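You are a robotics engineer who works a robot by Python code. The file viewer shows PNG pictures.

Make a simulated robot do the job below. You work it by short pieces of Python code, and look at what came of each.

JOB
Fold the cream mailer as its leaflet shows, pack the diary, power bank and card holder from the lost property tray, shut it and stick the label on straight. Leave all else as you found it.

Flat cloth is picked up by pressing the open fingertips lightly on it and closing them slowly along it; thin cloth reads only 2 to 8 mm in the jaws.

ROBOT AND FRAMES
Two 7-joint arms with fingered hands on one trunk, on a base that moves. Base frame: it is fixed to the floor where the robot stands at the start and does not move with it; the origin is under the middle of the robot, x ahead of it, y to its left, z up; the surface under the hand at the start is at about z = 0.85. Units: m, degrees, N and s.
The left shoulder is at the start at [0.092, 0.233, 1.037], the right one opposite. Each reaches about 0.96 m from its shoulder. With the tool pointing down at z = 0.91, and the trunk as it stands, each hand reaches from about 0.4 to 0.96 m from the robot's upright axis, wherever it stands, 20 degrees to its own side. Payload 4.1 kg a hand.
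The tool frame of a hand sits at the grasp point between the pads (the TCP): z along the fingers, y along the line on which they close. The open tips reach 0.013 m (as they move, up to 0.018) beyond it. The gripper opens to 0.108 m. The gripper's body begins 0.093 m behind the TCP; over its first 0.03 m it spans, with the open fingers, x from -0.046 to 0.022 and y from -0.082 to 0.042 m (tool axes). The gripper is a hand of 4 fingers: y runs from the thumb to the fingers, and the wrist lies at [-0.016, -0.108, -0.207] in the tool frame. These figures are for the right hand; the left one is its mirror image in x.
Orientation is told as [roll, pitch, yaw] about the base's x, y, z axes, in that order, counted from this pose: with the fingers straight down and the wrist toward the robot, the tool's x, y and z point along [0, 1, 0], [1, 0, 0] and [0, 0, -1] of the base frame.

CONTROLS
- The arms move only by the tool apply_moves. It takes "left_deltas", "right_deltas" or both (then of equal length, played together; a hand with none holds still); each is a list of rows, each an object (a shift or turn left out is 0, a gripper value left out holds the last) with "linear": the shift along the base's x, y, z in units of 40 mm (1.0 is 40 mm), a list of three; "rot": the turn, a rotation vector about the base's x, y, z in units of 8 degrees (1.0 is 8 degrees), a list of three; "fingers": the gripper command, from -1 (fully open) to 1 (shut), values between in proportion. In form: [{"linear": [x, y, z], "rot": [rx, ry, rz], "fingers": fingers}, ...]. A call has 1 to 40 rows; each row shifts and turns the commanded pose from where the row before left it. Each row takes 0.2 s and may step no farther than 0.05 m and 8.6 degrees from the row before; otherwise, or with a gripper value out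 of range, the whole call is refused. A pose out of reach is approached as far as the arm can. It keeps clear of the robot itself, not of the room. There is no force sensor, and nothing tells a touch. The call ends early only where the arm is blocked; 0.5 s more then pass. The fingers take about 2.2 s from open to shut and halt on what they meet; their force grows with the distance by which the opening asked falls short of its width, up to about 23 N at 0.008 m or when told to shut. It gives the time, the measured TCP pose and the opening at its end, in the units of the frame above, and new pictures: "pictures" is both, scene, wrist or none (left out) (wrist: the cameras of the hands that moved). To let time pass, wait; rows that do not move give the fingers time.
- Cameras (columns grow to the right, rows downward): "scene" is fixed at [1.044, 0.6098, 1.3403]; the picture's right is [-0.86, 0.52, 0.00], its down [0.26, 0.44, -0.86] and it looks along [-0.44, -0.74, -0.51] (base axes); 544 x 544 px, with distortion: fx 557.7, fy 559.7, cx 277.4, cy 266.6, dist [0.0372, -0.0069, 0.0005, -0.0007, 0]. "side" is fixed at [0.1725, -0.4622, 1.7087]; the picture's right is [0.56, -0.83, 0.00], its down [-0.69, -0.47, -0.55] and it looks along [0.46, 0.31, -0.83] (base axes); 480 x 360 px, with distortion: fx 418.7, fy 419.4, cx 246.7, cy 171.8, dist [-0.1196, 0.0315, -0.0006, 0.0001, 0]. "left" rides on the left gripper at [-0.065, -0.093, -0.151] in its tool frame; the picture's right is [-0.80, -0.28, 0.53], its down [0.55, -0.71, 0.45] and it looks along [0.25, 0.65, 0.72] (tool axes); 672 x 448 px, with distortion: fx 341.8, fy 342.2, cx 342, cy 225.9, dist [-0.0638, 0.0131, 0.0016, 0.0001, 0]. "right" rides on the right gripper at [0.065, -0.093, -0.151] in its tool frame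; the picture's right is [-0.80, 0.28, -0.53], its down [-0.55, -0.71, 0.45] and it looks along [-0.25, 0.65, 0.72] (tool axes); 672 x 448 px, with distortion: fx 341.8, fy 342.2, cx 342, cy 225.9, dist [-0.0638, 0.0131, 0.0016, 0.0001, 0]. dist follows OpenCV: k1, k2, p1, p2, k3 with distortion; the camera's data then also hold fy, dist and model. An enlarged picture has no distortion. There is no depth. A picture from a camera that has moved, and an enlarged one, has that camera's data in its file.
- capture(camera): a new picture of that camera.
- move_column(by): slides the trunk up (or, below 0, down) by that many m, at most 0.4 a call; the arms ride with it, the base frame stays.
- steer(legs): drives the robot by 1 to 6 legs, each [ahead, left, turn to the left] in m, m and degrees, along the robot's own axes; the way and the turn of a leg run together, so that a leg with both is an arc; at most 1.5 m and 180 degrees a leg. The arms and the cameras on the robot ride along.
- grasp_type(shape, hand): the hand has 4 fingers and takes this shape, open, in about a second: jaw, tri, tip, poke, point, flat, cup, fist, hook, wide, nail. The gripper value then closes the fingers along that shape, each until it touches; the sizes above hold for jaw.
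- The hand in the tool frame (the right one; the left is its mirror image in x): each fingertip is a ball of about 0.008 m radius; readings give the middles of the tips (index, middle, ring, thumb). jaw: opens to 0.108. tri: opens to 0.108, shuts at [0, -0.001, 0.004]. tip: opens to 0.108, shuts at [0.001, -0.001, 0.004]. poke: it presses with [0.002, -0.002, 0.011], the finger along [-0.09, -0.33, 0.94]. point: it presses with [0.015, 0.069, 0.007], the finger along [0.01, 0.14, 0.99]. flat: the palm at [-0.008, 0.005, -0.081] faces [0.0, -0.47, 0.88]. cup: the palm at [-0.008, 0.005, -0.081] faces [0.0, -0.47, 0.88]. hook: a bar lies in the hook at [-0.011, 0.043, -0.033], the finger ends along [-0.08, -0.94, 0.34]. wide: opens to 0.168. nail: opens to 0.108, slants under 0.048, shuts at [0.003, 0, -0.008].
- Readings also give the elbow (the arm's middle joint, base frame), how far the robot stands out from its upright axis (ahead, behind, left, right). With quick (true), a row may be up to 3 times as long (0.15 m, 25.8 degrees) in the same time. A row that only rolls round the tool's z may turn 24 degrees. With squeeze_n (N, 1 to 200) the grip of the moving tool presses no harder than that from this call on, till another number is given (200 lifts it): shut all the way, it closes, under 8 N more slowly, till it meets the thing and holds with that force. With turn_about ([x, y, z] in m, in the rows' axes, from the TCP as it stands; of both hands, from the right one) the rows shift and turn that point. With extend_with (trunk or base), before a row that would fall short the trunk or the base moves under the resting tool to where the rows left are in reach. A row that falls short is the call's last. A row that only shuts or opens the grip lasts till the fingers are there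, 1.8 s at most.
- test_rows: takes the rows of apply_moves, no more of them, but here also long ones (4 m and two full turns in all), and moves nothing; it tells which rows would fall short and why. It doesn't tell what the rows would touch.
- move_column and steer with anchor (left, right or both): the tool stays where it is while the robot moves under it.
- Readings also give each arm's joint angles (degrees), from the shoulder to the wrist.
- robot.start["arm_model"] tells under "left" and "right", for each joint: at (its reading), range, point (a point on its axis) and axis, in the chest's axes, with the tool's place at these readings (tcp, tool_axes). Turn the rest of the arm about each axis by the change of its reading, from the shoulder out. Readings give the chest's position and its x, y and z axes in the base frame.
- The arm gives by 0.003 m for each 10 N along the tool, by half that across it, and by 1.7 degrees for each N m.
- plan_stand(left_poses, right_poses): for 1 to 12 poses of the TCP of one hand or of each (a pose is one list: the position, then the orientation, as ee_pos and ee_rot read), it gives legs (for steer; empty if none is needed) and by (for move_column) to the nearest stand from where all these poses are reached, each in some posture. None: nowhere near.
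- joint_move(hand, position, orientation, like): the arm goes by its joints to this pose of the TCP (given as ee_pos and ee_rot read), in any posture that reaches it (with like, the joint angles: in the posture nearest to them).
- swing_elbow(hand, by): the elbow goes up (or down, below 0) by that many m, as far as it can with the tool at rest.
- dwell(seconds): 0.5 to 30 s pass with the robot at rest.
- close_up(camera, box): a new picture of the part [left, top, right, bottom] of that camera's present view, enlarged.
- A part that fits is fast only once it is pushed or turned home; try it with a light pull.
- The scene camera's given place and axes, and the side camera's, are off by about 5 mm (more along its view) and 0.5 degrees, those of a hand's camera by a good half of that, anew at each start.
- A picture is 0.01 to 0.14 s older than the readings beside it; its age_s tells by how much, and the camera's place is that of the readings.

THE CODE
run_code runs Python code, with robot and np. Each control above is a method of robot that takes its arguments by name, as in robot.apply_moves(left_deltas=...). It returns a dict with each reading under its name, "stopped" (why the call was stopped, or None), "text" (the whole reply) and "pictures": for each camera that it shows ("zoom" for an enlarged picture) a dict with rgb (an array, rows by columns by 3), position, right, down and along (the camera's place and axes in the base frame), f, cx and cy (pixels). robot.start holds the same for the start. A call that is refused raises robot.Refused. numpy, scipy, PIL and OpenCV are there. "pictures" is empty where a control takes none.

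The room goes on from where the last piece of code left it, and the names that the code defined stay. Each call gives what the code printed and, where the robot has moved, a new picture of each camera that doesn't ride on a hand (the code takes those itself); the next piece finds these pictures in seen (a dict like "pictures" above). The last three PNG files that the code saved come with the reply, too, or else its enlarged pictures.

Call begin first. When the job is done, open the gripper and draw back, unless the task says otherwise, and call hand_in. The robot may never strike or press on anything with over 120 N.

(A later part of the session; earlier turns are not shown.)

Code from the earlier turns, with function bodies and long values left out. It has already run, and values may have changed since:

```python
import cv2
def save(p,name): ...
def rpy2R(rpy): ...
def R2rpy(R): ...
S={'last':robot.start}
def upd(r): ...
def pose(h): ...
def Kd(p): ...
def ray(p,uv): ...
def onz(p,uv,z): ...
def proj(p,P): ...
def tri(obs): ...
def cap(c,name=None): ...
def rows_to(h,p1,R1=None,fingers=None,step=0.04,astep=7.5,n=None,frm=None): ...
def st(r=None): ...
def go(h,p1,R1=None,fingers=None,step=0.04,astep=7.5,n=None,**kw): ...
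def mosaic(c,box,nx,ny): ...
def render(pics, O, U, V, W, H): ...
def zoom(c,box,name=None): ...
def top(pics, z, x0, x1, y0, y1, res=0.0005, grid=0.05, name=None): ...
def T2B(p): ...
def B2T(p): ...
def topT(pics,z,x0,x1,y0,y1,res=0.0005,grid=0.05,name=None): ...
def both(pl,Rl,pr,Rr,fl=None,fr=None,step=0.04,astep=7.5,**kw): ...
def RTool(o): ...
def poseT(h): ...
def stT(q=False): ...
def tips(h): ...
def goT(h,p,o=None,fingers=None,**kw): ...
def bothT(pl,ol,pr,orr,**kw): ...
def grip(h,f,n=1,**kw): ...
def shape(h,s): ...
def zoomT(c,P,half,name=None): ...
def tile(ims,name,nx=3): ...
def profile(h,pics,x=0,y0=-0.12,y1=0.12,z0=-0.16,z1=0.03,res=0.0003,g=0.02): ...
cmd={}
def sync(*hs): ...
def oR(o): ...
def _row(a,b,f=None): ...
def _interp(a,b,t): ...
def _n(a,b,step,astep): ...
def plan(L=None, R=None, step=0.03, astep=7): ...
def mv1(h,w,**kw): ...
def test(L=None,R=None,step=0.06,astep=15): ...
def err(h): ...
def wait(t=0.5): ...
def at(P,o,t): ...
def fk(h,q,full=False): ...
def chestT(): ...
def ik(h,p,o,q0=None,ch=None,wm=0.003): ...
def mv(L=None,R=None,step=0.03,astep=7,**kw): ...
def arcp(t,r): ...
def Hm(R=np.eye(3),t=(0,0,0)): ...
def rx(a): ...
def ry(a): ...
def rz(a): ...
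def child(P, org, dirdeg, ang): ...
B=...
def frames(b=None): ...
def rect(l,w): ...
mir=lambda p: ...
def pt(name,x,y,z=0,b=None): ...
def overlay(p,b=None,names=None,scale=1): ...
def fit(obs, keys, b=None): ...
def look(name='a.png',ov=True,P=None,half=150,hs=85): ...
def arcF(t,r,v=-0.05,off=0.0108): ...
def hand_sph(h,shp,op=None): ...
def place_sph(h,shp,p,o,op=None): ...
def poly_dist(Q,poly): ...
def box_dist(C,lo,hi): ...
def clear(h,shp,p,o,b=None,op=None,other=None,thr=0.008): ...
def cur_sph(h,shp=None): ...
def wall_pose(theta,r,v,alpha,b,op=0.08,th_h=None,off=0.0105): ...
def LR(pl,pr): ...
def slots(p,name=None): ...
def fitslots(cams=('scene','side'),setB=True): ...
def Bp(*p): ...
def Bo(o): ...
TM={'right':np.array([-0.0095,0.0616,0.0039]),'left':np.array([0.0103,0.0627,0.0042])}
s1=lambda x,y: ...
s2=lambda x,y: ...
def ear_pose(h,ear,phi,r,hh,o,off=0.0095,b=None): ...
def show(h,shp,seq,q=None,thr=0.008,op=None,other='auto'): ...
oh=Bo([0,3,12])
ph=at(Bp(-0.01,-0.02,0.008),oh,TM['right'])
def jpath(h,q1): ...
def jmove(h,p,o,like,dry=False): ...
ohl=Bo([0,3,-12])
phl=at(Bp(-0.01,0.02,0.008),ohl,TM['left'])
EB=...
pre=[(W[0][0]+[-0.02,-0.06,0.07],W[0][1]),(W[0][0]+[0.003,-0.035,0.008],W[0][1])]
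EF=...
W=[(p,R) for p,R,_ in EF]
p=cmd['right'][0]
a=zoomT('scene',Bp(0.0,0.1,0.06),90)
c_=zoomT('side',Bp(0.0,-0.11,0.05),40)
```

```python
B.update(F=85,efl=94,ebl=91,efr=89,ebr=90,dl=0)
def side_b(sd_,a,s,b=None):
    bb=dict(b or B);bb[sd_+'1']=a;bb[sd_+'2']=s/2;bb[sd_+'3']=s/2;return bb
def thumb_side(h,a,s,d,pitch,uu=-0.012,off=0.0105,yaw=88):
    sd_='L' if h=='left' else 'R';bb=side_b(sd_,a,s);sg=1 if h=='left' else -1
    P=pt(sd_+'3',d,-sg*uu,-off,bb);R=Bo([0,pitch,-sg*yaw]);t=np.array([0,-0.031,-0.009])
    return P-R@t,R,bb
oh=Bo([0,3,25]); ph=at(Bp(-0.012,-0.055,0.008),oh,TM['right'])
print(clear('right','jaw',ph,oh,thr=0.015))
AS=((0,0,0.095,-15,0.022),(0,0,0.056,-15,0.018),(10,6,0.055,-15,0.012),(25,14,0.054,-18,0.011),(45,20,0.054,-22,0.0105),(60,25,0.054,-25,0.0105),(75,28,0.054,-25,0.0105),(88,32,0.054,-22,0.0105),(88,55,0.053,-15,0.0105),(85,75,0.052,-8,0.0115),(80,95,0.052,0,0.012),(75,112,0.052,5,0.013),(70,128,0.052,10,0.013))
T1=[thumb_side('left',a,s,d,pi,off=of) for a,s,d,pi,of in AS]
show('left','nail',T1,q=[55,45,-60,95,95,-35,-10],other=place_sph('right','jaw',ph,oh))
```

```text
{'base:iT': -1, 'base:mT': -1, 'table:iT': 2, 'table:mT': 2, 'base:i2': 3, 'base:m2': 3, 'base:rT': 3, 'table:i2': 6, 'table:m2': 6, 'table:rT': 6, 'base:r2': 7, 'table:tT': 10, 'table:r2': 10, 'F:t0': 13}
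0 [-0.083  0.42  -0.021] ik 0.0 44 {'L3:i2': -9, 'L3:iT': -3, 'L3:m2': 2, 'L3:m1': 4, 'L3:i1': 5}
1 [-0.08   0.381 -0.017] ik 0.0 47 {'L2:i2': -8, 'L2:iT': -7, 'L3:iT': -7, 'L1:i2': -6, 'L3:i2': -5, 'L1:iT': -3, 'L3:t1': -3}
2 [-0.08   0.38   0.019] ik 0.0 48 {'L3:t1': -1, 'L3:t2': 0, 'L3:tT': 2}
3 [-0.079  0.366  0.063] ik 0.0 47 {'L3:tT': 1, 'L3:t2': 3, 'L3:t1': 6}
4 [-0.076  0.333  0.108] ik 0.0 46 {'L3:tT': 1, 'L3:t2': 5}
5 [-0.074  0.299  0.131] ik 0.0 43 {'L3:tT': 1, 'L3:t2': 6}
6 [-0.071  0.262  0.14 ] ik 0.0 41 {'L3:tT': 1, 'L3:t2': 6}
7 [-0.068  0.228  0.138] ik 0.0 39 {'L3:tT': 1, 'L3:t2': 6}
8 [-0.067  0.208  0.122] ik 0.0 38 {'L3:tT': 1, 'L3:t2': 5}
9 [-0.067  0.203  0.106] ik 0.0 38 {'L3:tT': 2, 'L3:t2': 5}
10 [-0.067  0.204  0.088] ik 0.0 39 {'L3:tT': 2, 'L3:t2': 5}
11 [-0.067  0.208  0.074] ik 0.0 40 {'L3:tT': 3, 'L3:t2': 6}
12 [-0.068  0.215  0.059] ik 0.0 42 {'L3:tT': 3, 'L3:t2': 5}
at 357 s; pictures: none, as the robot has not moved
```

```python
mv(L=[(phl+[0,0,0.02],ohl),(phl+[-0.01,0,0.11],ohl)],step=0.01)
mv(L=[([-0.10,0.36,0.17],[0,0,-50]),([-0.08,0.45,0.16],[0,-25,-80])])
shape('right','jaw'); grip('right',-1,2); shape('left','nail'); grip('left',0.2,2); print(S['last']['left_fingertips'])
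fitslots()
oh=Bo([0,3,25]); ph=at(Bp(-0.012,-0.055,0.008),oh,TM['right'])
mv(R=[(ph+[0,0,0.13],oh)]); mv(R=[(ph+[0,0,0.012],oh)],step=0.02); mv(R=[(ph+[0,0,-0.003],oh)],step=0.004); wait(); print(err('right')); stT(1)
AS=((0,0,0.095,-38,0.017),(0,0,0.056,-38,0.017),(10,6,0.055,-33,0.011),(25,14,0.054,-28,0.011),(45,20,0.054,-25,0.0105),(60,25,0.054,-25,0.0105),(75,28,0.054,-25,0.0105),(88,32,0.054,-22,0.0105),(88,55,0.053,-15,0.0105),(85,75,0.052,-8,0.0115),(80,95,0.052,0,0.012),(75,112,0.052,5,0.013),(70,128,0.052,10,0.013))
T1=[thumb_side('left',a,s,d,pi,off=of) for a,s,d,pi,of in AS]
show('left','nail',T1[:4])
W=[(p,R) for p,R,_ in T1]; test(L=[(W[0][0]+[0,0.02,0.06],W[0][1])]+W)
look(half=240,hs=100,P=[B['u'],B['v'],0.1])
```

```text
[[-0.0009, 0.0286, -0.0079], [0.0103, -0.004, -0.0513], [0.0273, -0.008, -0.0603], [0.0008, -0.03, -0.0087]]
scene [0, 3, 1] [-0.0518  0.1596  4.9271] res 0.0006
side [2, 0, 3, 1] [-0.0496  0.1595  4.8219] res 0.0017
[-0.   3.2  2.7]
left [-0.0803  0.4526  0.158 ] [ -0.2 -24.9 -80. ] w 0.0444 nail ('q', [23.4, 62.7, -18.1, 91.4, 123.0, -70.0, -70.6], 'el', array([-0.44,  0.67,  0.33]))
right [-0.1159  0.0847  0.0168] [-0.1  1.9 29.7] w 0.1051 jaw ('q', [32.0, 29.4, -63.7, 110.3, 15.7, -69.6, 48.0], 'el', array([-0.37, -0.27,  0.2 ]))
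0 [-0.084  0.422 -0.003] ik 0.0 28 {}
1 [-0.081  0.383 -0.003] ik 0.0 32 {'L3:t1': 4, 'L3:tT': 7, 'L3:t2': 7}
2 [-0.08   0.381  0.03 ] ik 0.0 37 {'L3:tT': 1, 'L3:t2': 2, 'L3:t1': 4}
3 [-0.079  0.366  0.069] ik 0.0 42 {'L3:tT': 1, 'L3:t2': 4}
16 rows: every row is in reach
left fingertips at the last pose, as now bent (base frame): [[0.667, 0.25, 0.91], [0.684, 0.272, 0.958], [0.701, 0.27, 0.968], [0.683, 0.306, 0.922]]
at 375 s; pictures: scene, side, a.png
```

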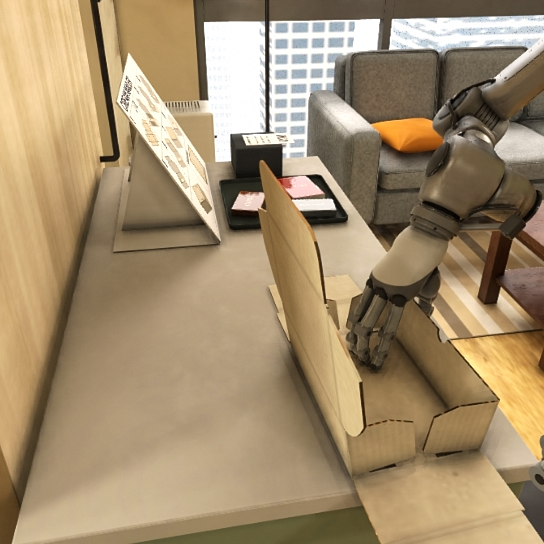

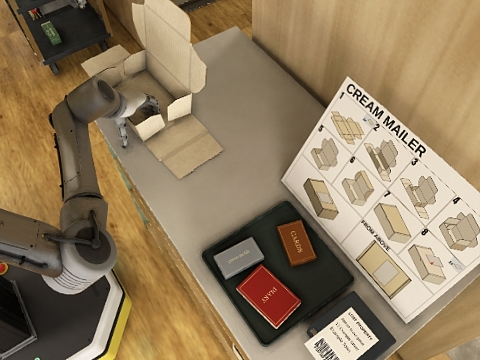

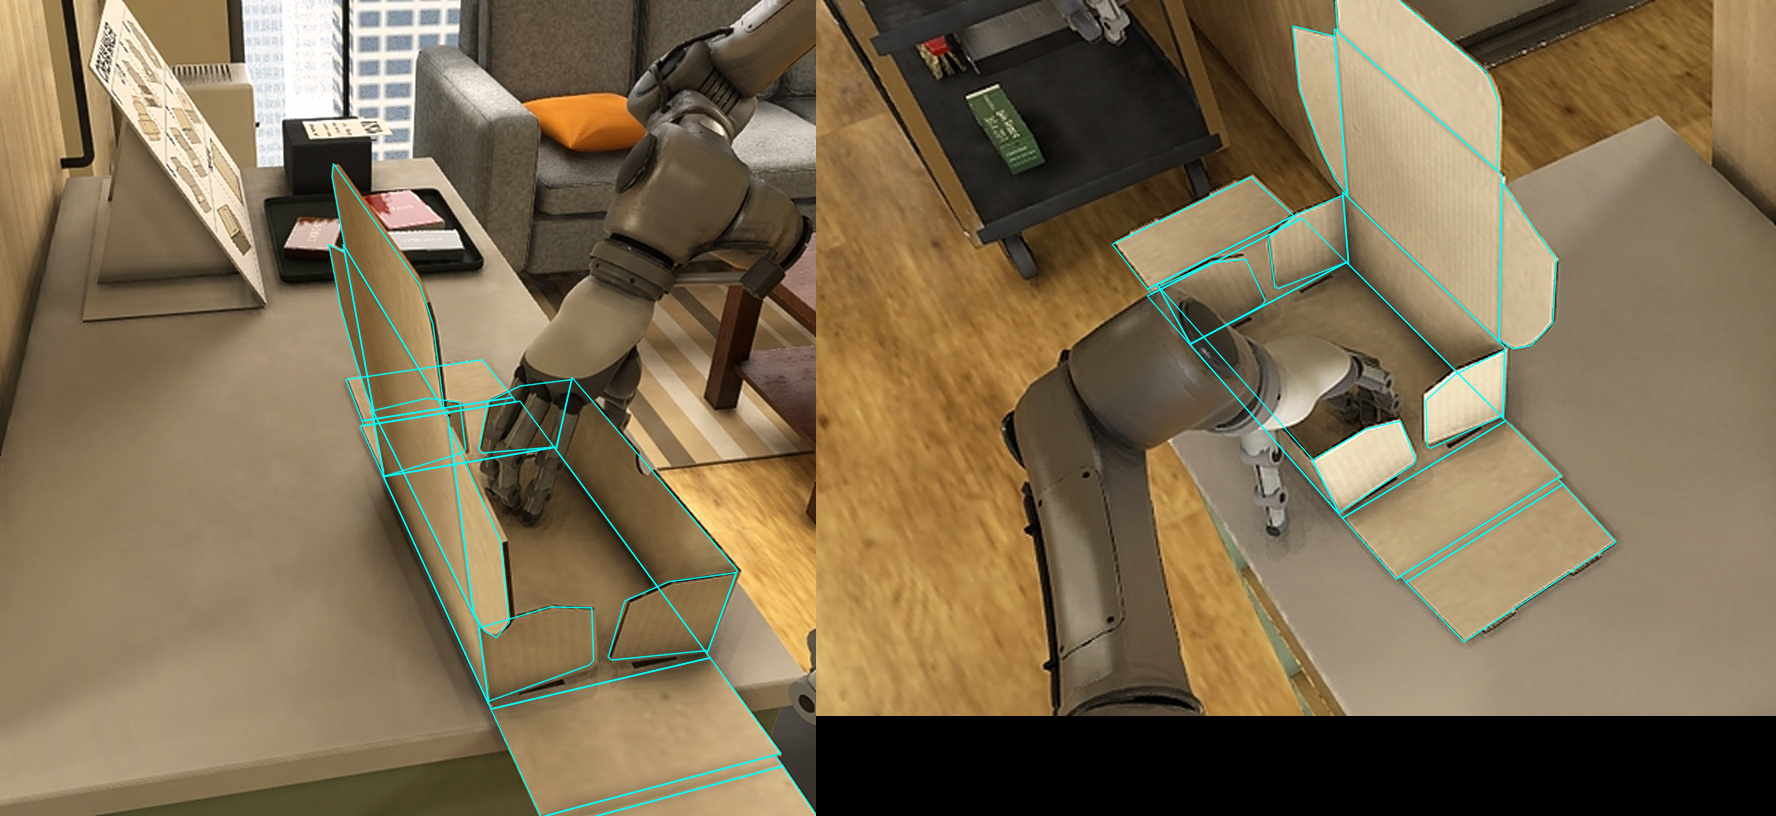

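```python
mv(L=[(W[0][0]+[0,0.02,0.06],W[0][1])]); mv(L=W[:2],step=0.008)
mv(L=W[2:6],step=0.006,astep=3); wait(); B.update(T1[5][2]); 
a=overlay(zoomT('scene',Bp(0,0.15,0.08),130)); b_=overlay(zoomT('side',Bp(0,0.15,0.08),50))
mv(L=W[6:8],step=0.006,astep=3); wait(); B.update(T1[7][2]); print(err('left'),err('right'))
tile([a,b_,overlay(zoomT('scene',Bp(0,0.15,0.08),130)),overlay(zoomT('side',Bp(0,0.15,0.08),50)),overlay(cap('right')),overlay(cap('left'))],'a.png',2)
```

```text
[-0.2  2.5 -1.8] [1.1 3.4 2.7]
at 391 s; pictures: scene, side, a.png
```

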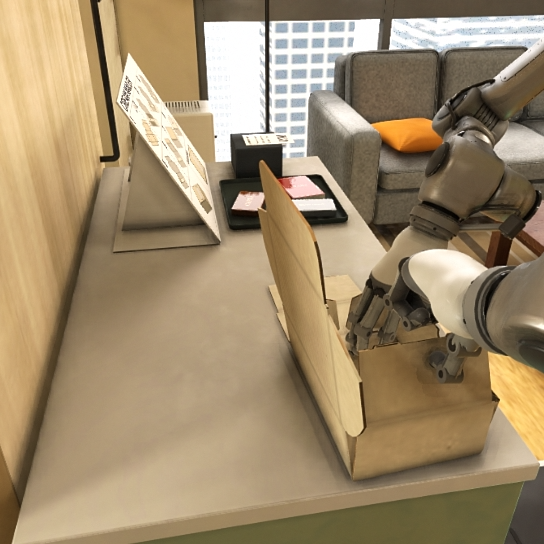

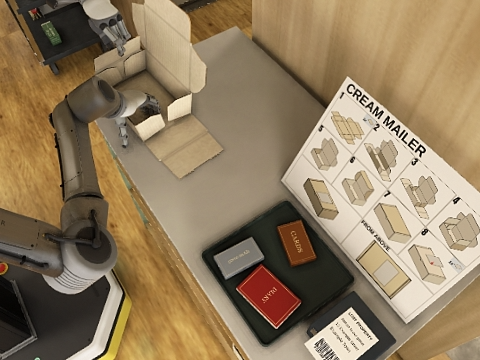

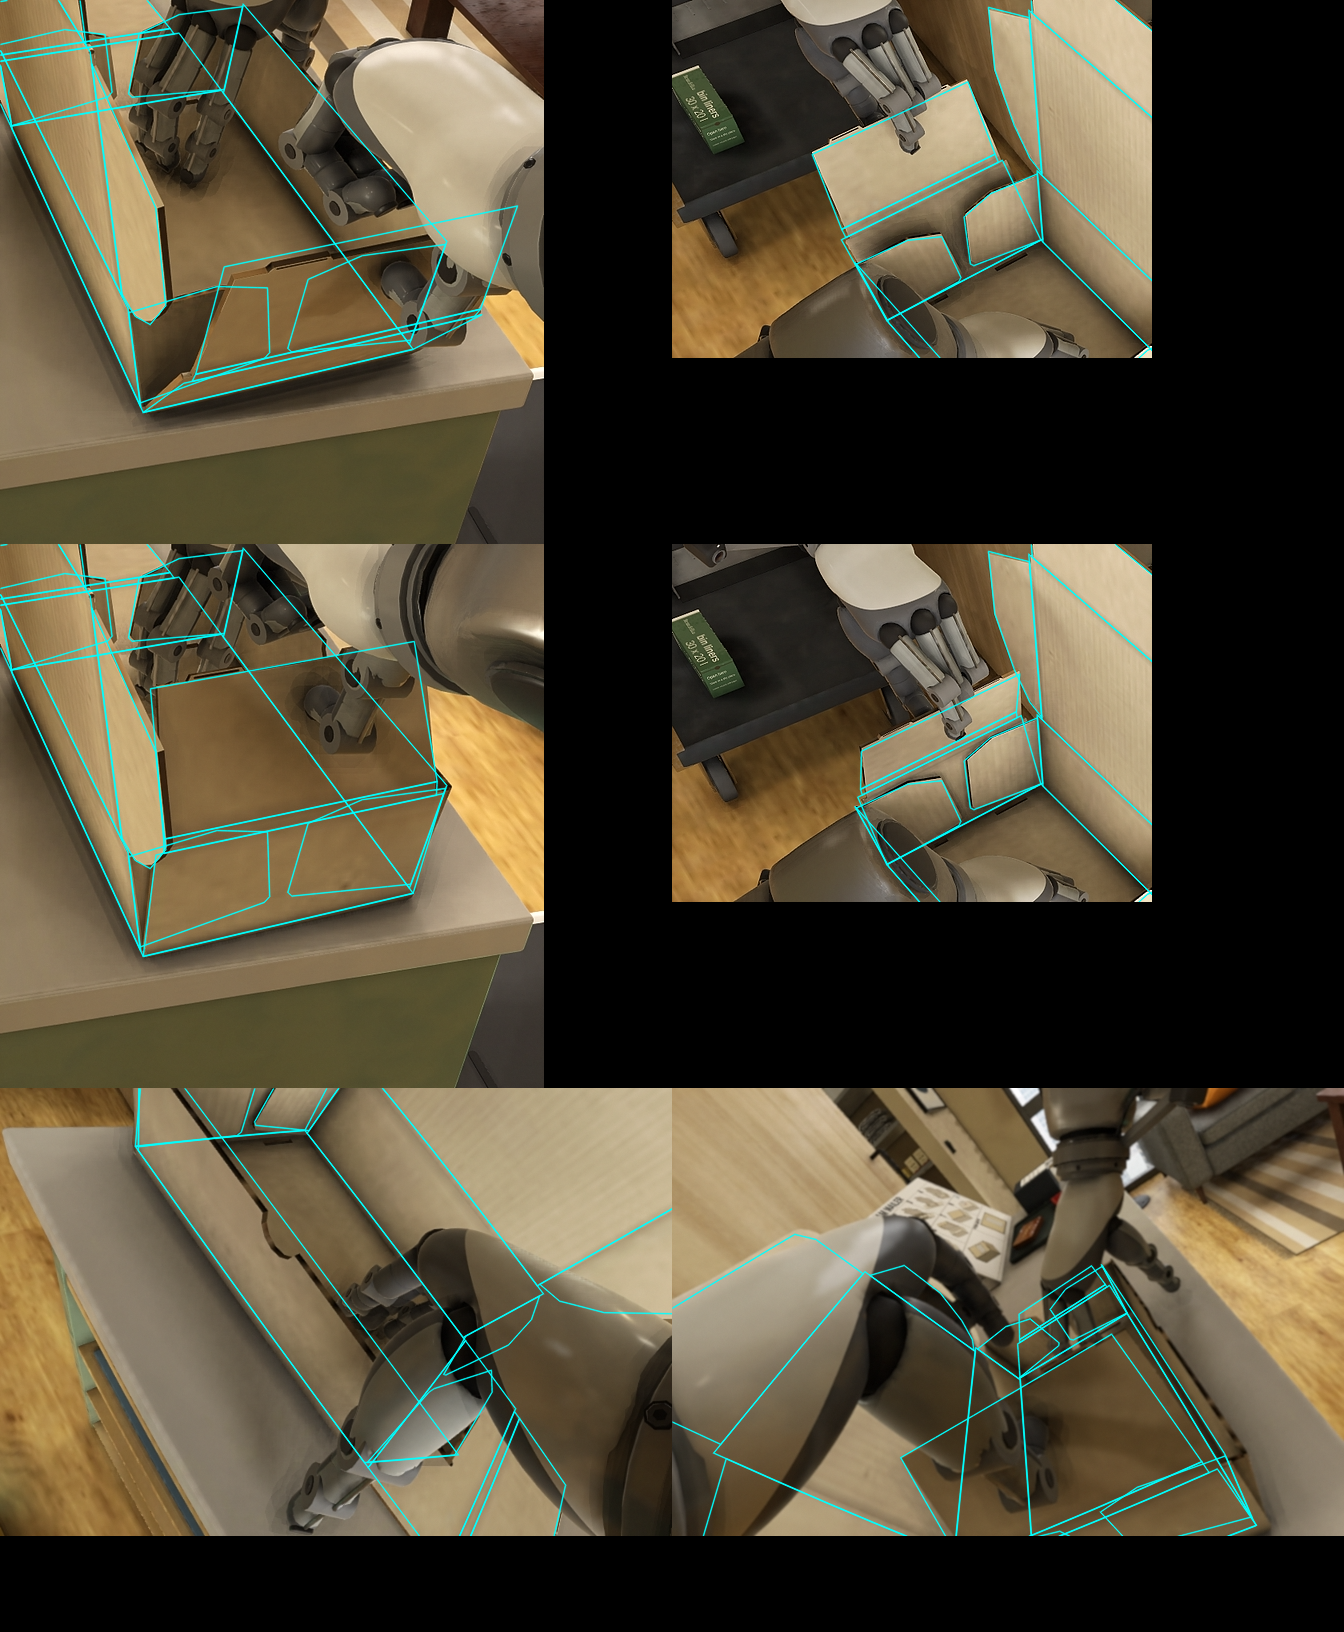

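```python
mv(L=W[8:11],step=0.005,astep=3); wait(); B.update(T1[10][2]); print(err('left'),err('right'))
ims=[overlay(zoomT('scene',Bp(0,0.12,0.08),130)),overlay(zoomT('side',Bp(0,0.12,0.08),50))]
mv(L=W[11:],step=0.005,astep=3); wait(); B.update(T1[12][2]); print(err('left'),err('right'))
ims+=[overlay(zoomT('scene',Bp(0,0.12,0.08),130)),overlay(zoomT('side',Bp(0,0.12,0.08),50))]
tile(ims,'a.png',2)
```

```text
[ 0.3  2.5 -1.4] [1.3 2.6 2.4]
[ 0.  -0.8 -1. ] [1.  2.1 3.5]
at 397 s; pictures: scene, side, a.png
```

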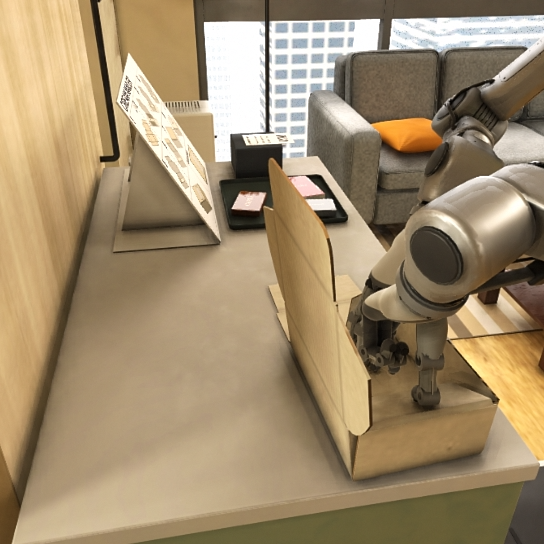

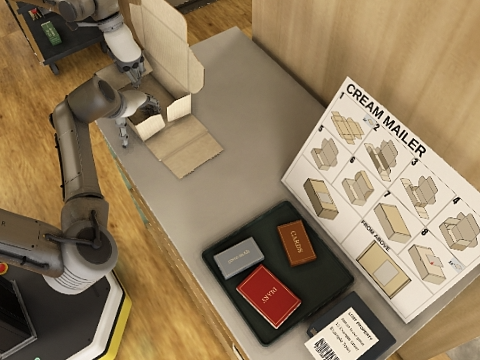

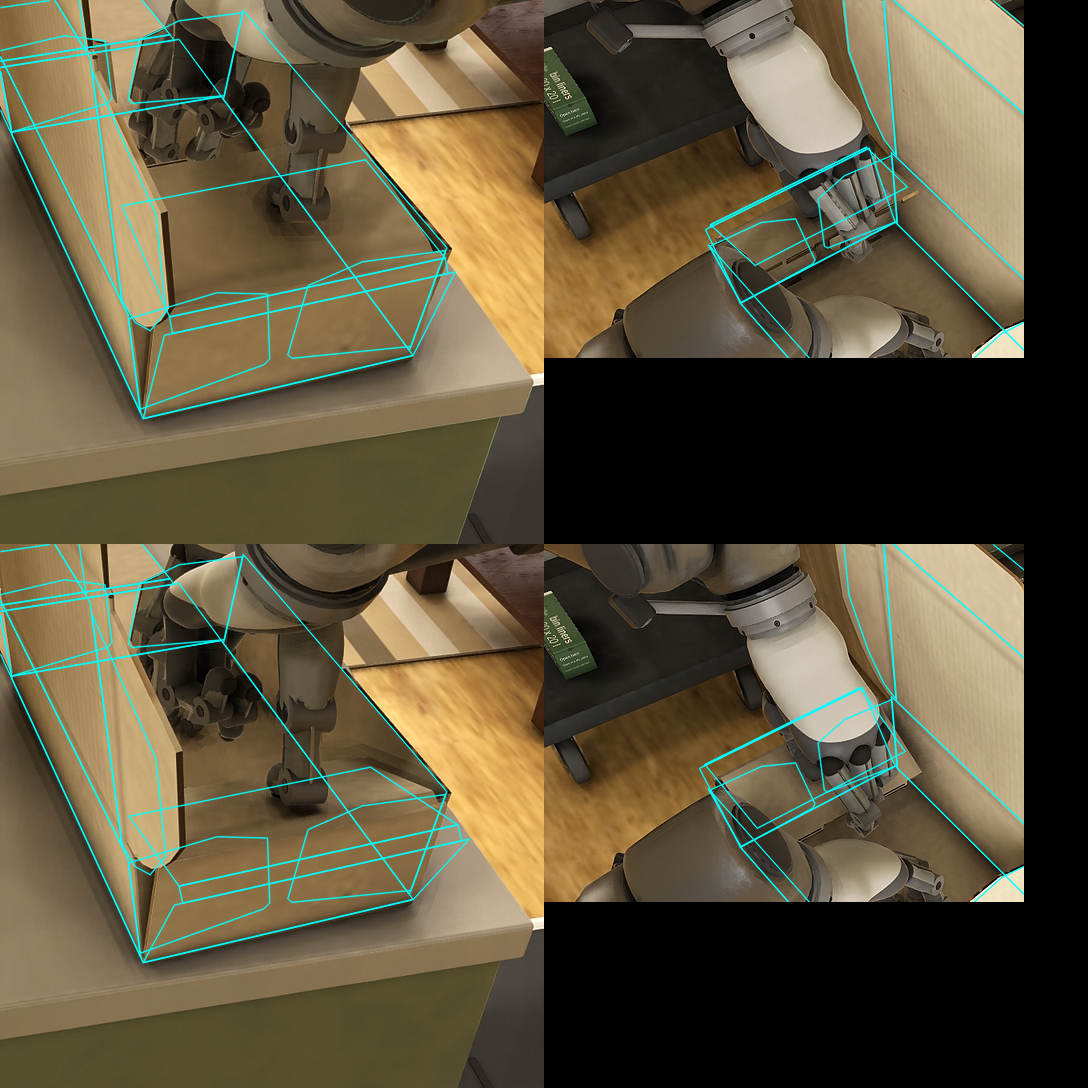

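```python
p,R=cmd['left']
mv(L=[W[10],W[9],(W[8][0]+[0,0.02,0.01],W[8][1]),(W[8][0]+[0,0.06,0.05],W[8][1])],step=0.006,astep=3)
mv(L=[([-0.09,0.42,0.22],[0,-20,-80])]); wait()
B.update(side_b('L',55,60))
a=zoomT('scene',Bp(0,0.12,0.08),130);b_=zoomT('side',Bp(0,0.12,0.08),50)
tile([overlay(a,scale=1.5),overlay(b_,scale=1.5)],'a.png',2)
```

```text
at 405 s; pictures: scene, side, a.png
```

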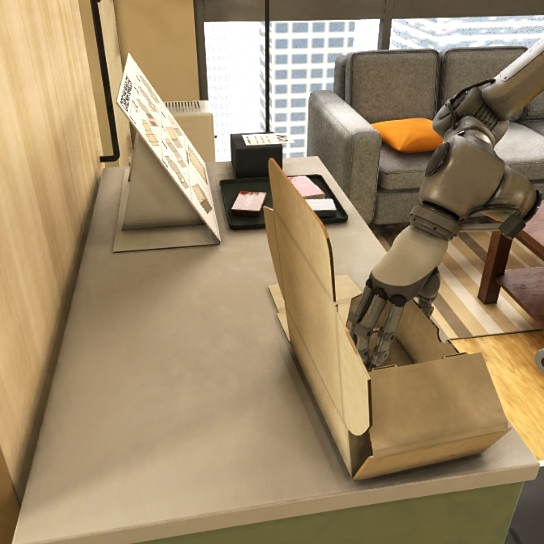

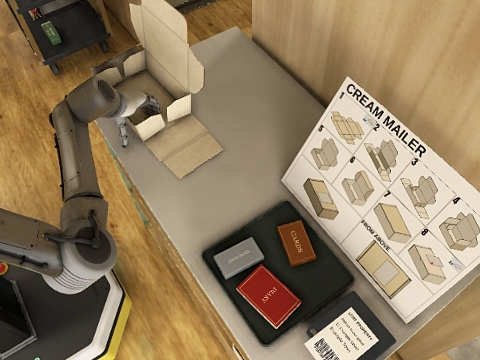

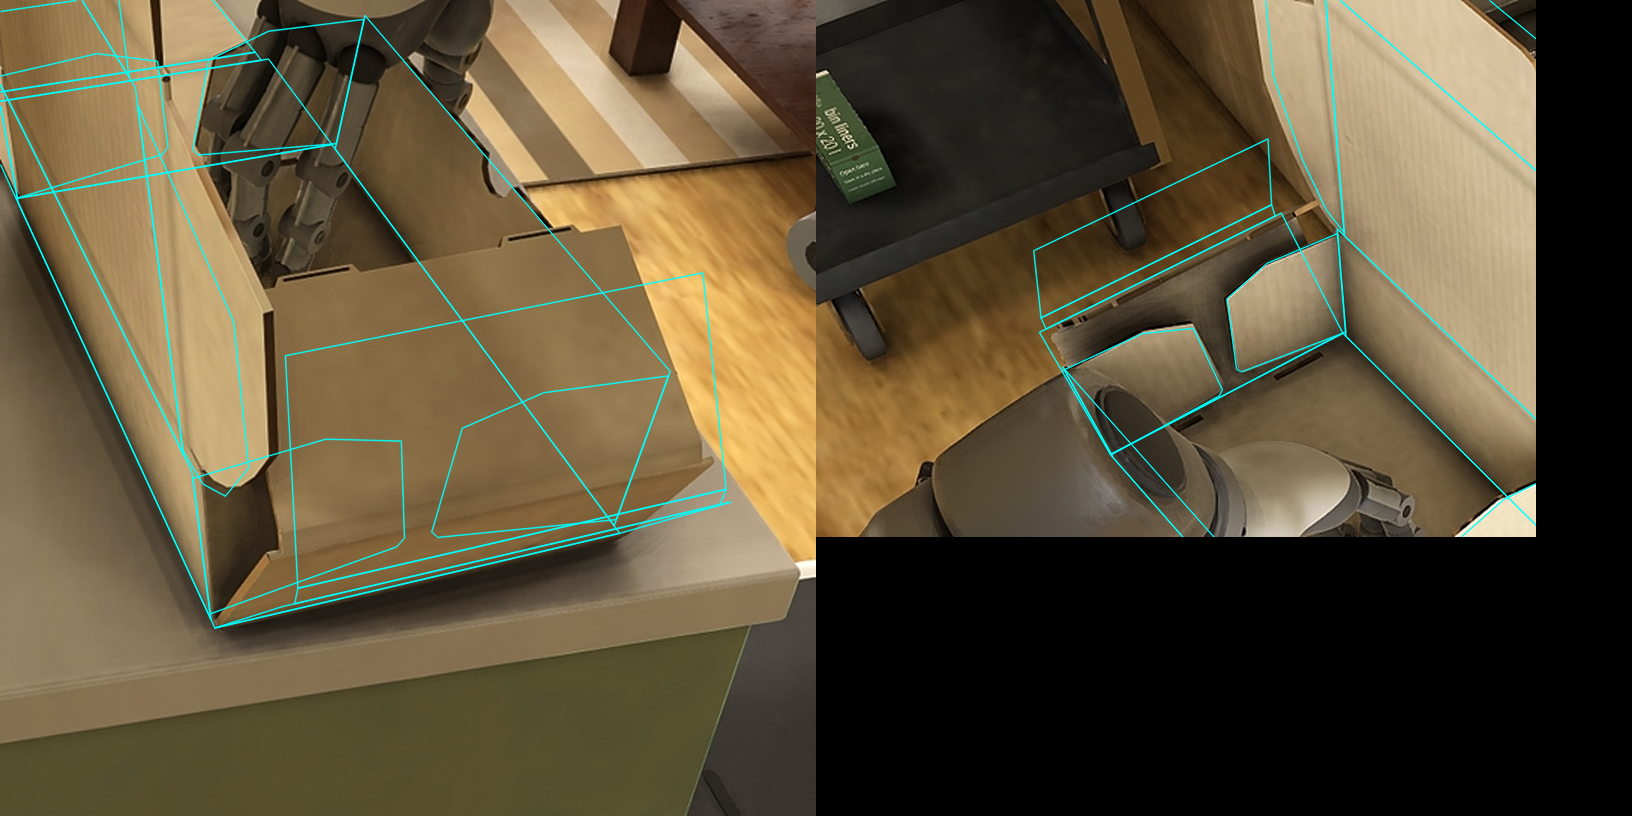

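```python
k=1.5
obs=[(a,(621/k,226/k),'L3',0.07,0.069),(a,(712/k,460/k),'L1',0.0735,0.076),(a,(267/k,553/k),'L1',0.0735,-0.076),(b_,((1318-816)/k,205/k),'L3',0.07,-0.069),(b_,((1052-816)/k,333/k),'L3',0.07,0.069)]
r_=fit(obs,['L1','L3']); B['Bk']=83; a0=float(r_['L1']); s0=float(r_['L3']+30); print(a0,s0); B.update(side_b('L',a0,s0))
def jaw_side(h,a,s,d,ht,uu=-0.012,off=0.0115,offt=0.0105,gap=0.0,yaw=90,b=None):
    sd_='L' if h=='left' else 'R';bb=side_b(sd_,a,s,b);sg=1 if h=='left' else -1
    Pf=pt(sd_+'3',d,-sg*uu,-off,bb);Pt=pt(sd_+'1',ht,-sg*uu,-offt-gap,bb)
    y=Pf-Pt;sep=np.linalg.norm(y);pitch=-np.degrees(np.arcsin(y[2]/sep))
    R=Bo([0,pitch,-sg*yaw]);op=sep-0.016
    return (Pf+Pt)/2-R@np.array([0,0,0.003]),R,bb,op,pitch
op2f=lambda op:float(np.clip(1-2*op/0.108,-1,1))
J=[jaw_side('left',a_,s_,d,ht,gap=g,off=of) for a_,s_,d,ht,g,of in((a0,s0,0.05,0.085,0.015,0.025),(a0+5,s0+3,0.05,0.08,0.012,0.0115),(80,80,0.05,0.07,0.006,0.0115),(88,90,0.048,0.06,0.001,0.0115),(90,105,0.047,0.05,0,0.0115),(90,120,0.047,0.042,0,0.011),(90,135,0.047,0.036,0,0.010),(90,150,0.047,0.032,0,0.0095),(90,165,0.047,0.03,0,0.0095),(90,176,0.047,0.03,0,0.0095))]
q=None;oth=cur_sph('right')
for p,R,bb,op,pi in J:
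    q,e,m=ik('left',p,R,q);print(p.round(3),round(op,3),round(pi),round(e,3),int(m),dict(list(clear('left','jaw',p,R,bb,op,oth,0.008).items())[:9]))
```

```text
{'L1': 65.9835, 'L3': 48.4935} res [ -2.6   2.5  -0.6  -1.9  -0.2   3.1  -2.3  -2.4  19.7 -11. ]
65.98354984176363 78.49345058416924
[-0.075  0.308  0.1  ] 0.064 -45 0.0 36 {}
[-0.074  0.292  0.094] 0.061 -32 0.0 44 {'L3:iT': 1, 'L3:mT': 1, 'L3:i2': 4, 'L3:m2': 5, 'L3:rT': 5}
[-0.073  0.275  0.091] 0.059 -33 0.0 45 {'L3:iT': 0, 'L3:mT': 1, 'L3:i2': 4, 'L3:rT': 4, 'L3:m2': 5, 'L1:tT': 7, 'L2:tT': 7}
[-0.071  0.259  0.081] 0.056 -27 0.0 48 {'L3:iT': 0, 'L3:mT': 1, 'L1:tT': 2, 'L1:t2': 4, 'L3:i2': 4, 'L3:rT': 4, 'L3:m2': 5, 'L2:t2': 7}
[-0.071  0.255  0.068] 0.054 -23 0.0 48 {'L3:iT': 0, 'L1:tT': 1, 'L3:mT': 1, 'L1:t2': 3, 'L3:i2': 3, 'L3:rT': 4, 'L3:m2': 6}
[-0.071  0.256  0.057] 0.051 -19 0.0 47 {'L3:iT': 0, 'L3:mT': 0, 'L1:tT': 1, 'L1:t2': 3, 'L3:i2': 3, 'L3:rT': 3, 'L3:m2': 5, 'L3:r2': 7}
[-0.071  0.259  0.048] 0.043 -14 0.0 46 {'L3:iT': -1, 'L3:mT': 0, 'L1:tT': 1, 'L3:i2': 1, 'L3:rT': 1, 'L1:t2': 3, 'L3:m2': 4, 'L3:r2': 5}
[-0.072  0.262  0.041] 0.034 -9 0.0 45 {'L3:iT': -1, 'L3:mT': -1, 'L3:rT': 0, 'L1:tT': 1, 'L3:i2': 1, 'L1:t2': 2, 'L3:m2': 4, 'L3:r2': 4}
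[-0.072  0.267  0.036] 0.023 -2 0.0 44 {'L3:iT': -1, 'L3:mT': -1, 'L3:rT': 0, 'L1:tT': 1, 'L3:i2': 1, 'L1:t2': 2, 'L3:m2': 4, 'L3:r2': 4, 'L1:t1': 8}
[-0.072  0.271  0.034] 0.015 5 0.0 43 {'L3:iT': -1, 'L3:mT': -1, 'L3:rT': 0, 'L1:tT': 1, 'L1:t2': 2, 'L3:i2': 2, 'efl:iT': 3, 'efl:mT': 4, 'L3:m2': 4}
at 405 s; pictures: none, as the robot has not moved
```

```python
shape('left','jaw'); grip('left',op2f(J[0][3]),2,squeeze_n=12); print(S['last']['left_width'])
mv(L=[(J[0][0]+[0,0.01,0.06],J[0][1])]); mv(L=[J[0][:2]],step=0.01)
def runJ(h,JJ):
    for p,R,bb,op,pi in JJ:
        f=op2f(op) if abs(op-S.get('op'+h,1))>0.0035 else None
        if f is not None: S['op'+h]=op
        mv1(h,[(p,R,f)],step=0.005,astep=3); B.update({k:bb[k] for k in('L1','L2','L3','R1','R2','R3')})
    wait(); print(err('left'),err('right'),S['last'][h+'_width'],op)
S['opleft']=J[0][3]
runJ('left',J[1:5])
ims=[overlay(zoomT('scene',Bp(0,0.12,0.06),110)),overlay(zoomT('side',Bp(0,0.1,0.05),40))]
runJ('left',J[5:8])
ims+=[overlay(zoomT('scene',Bp(0,0.12,0.06),110)),overlay(zoomT('side',Bp(0,0.1,0.05),40))]
tile(ims,'a.png',2)
```

```text
0.0628
[-2.3 -0.8 -2.4] [2.2 2.5 3.9] 0.0542 0.05422675445932394
[-0.8 -1.  -1.9] [1.8 2.8 4.1] 0.0347 0.03403515762093909
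at 420 s; pictures: scene, side, a.png
```

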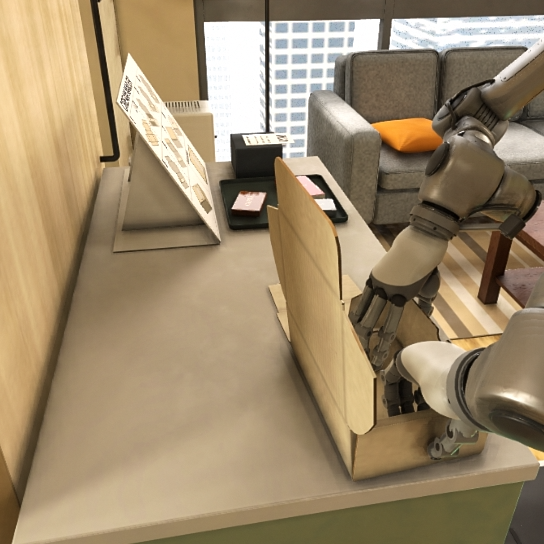

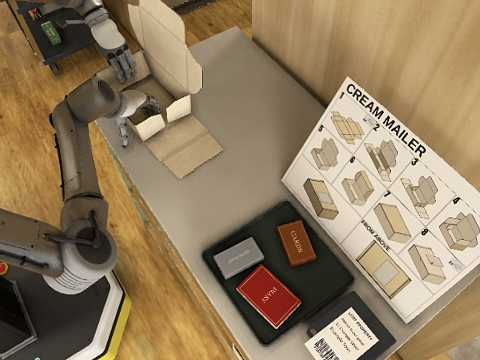

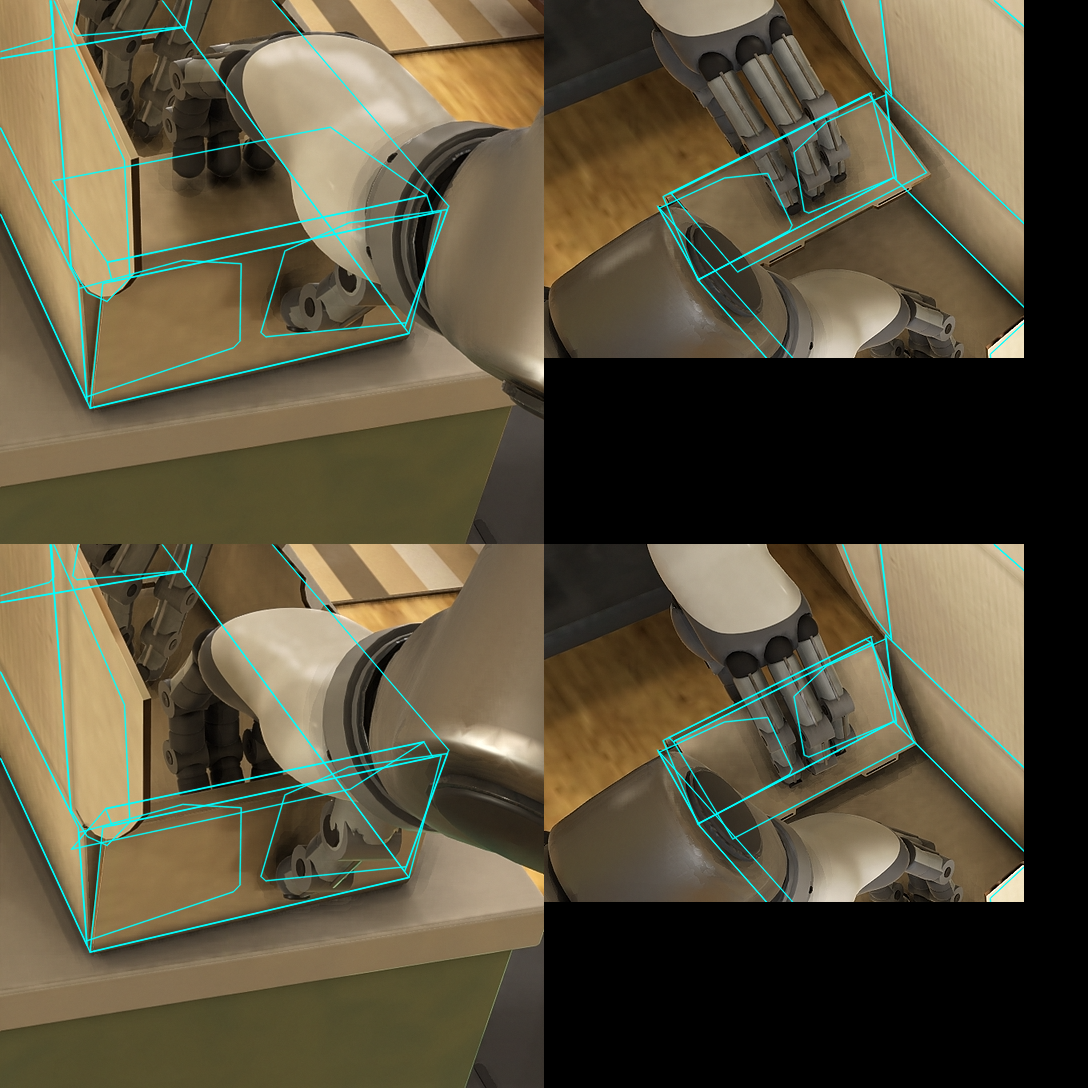

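```python
runJ('left',J[8:9])
ims=[zoomT('side',Bp(0.01,0.1,0.02),30)]
pf=Bp(-0.012,0.1148,0.031); Rf=Bo([0,0,-90])
mv(L=[(pf,Rf,op2f(0.014))],step=0.002,astep=1); wait(); print(S['last']['left_width']); ims.append(zoomT('side',Bp(0.01,0.1,0.02),30))
grip('left',1,2,squeeze_n=14); wait(); print(S['last']['left_width'],err('left')); ims.append(zoomT('side',Bp(0.01,0.1,0.02),30))
ims.append(zoomT('scene',Bp(0,0.12,0.04),80))
B.update(side_b('L',90,180))
tile([cv2.resize(i['rgb'],None,fx=1.5,fy=1.5) for i in ims],'a.png',2)
```

```text
[ 0.5 -0.4 -0.3] [1.8 1.5 2.4] 0.0245 0.023306775513808747
0.0197
0.0198 [ 0.5 -2.1 -0.9]
at 425 s; pictures: scene, side, a.png
```

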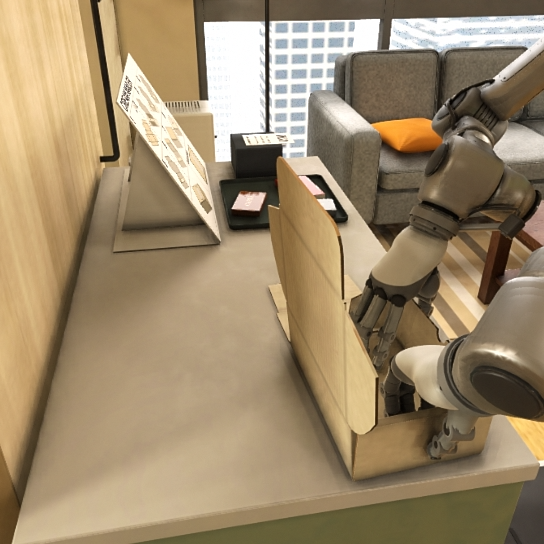

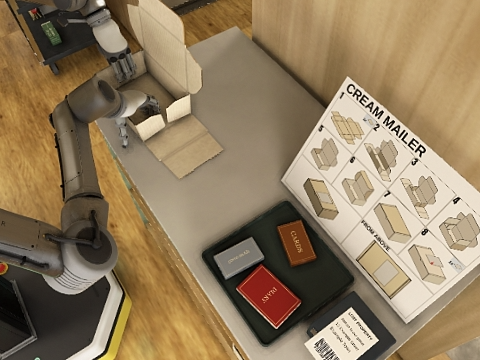

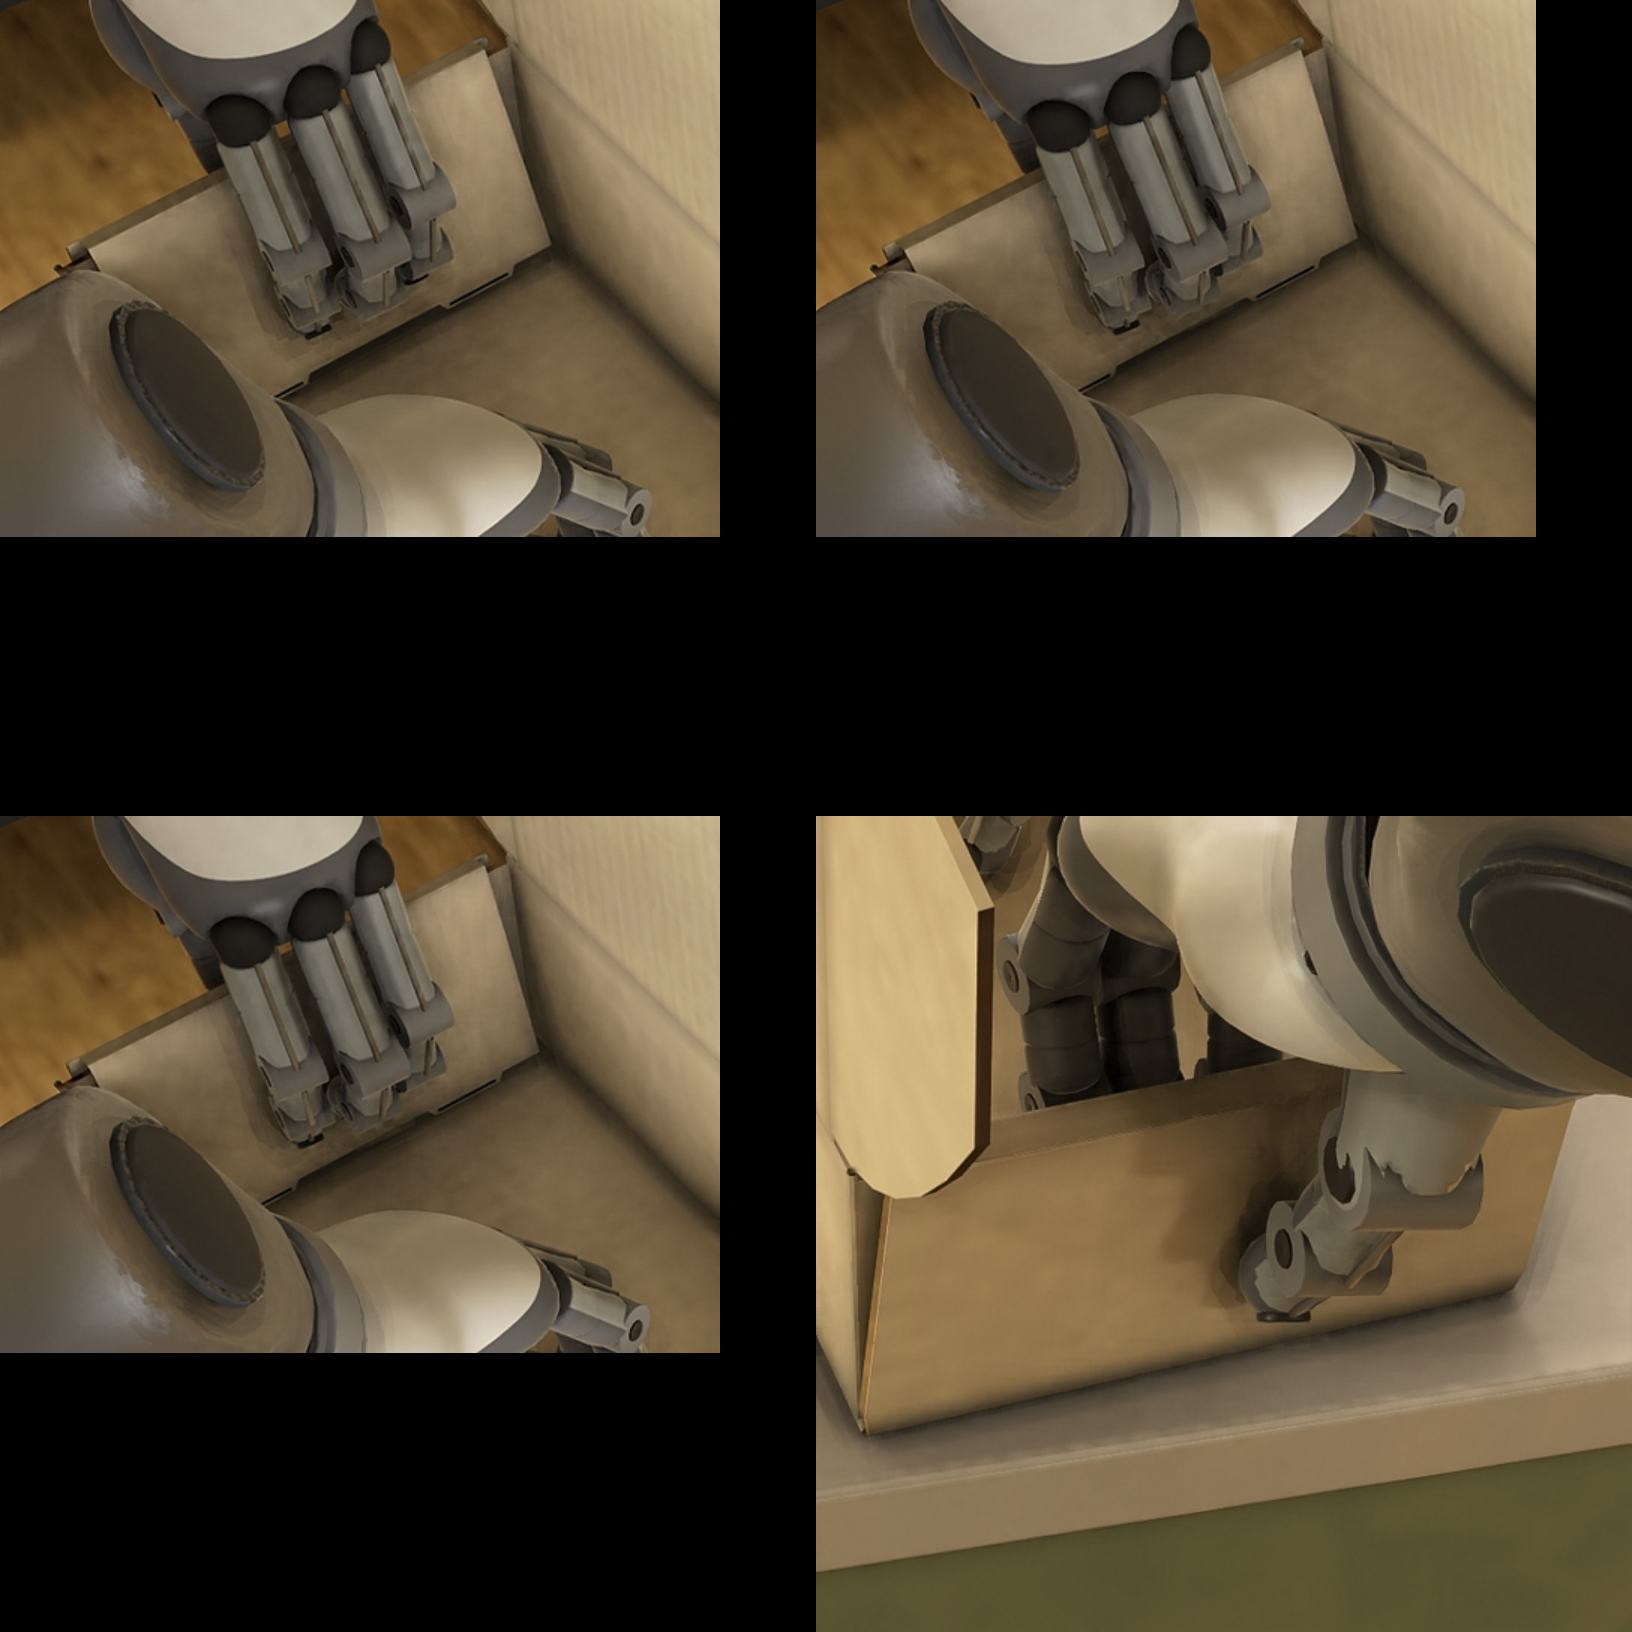

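```python
grip('left',1,2,squeeze_n=200); wait(); print(S['last']['left_width'],err('left'),S['last']['left_fingertips']); ims=[zoomT('side',Bp(0.01,0.1,0.02),30)]
ims.append(zoomT('scene',Bp(0,0.12,0.04),80))
tile([cv2.resize(i['rgb'],None,fx=1.5,fy=1.5) for i in ims],'a.png',2); print(tips('left'))
```

```text
0.0125 [-0.6 -0.5 -1.5] [[-0.0083, 0.0114, 0.0033], [0.0108, 0.0122, 0.0028], [0.0271, 0.0132, -0.0014], [-0.0013, -0.0081, 0.0011]]
[[-0.0803  0.2604  0.0282]
 [-0.0612  0.2613  0.0287]
 [-0.0449  0.2617  0.0329]
 [-0.075   0.2804  0.0304]]
at 426 s; pictures: scene, side, a.png
```

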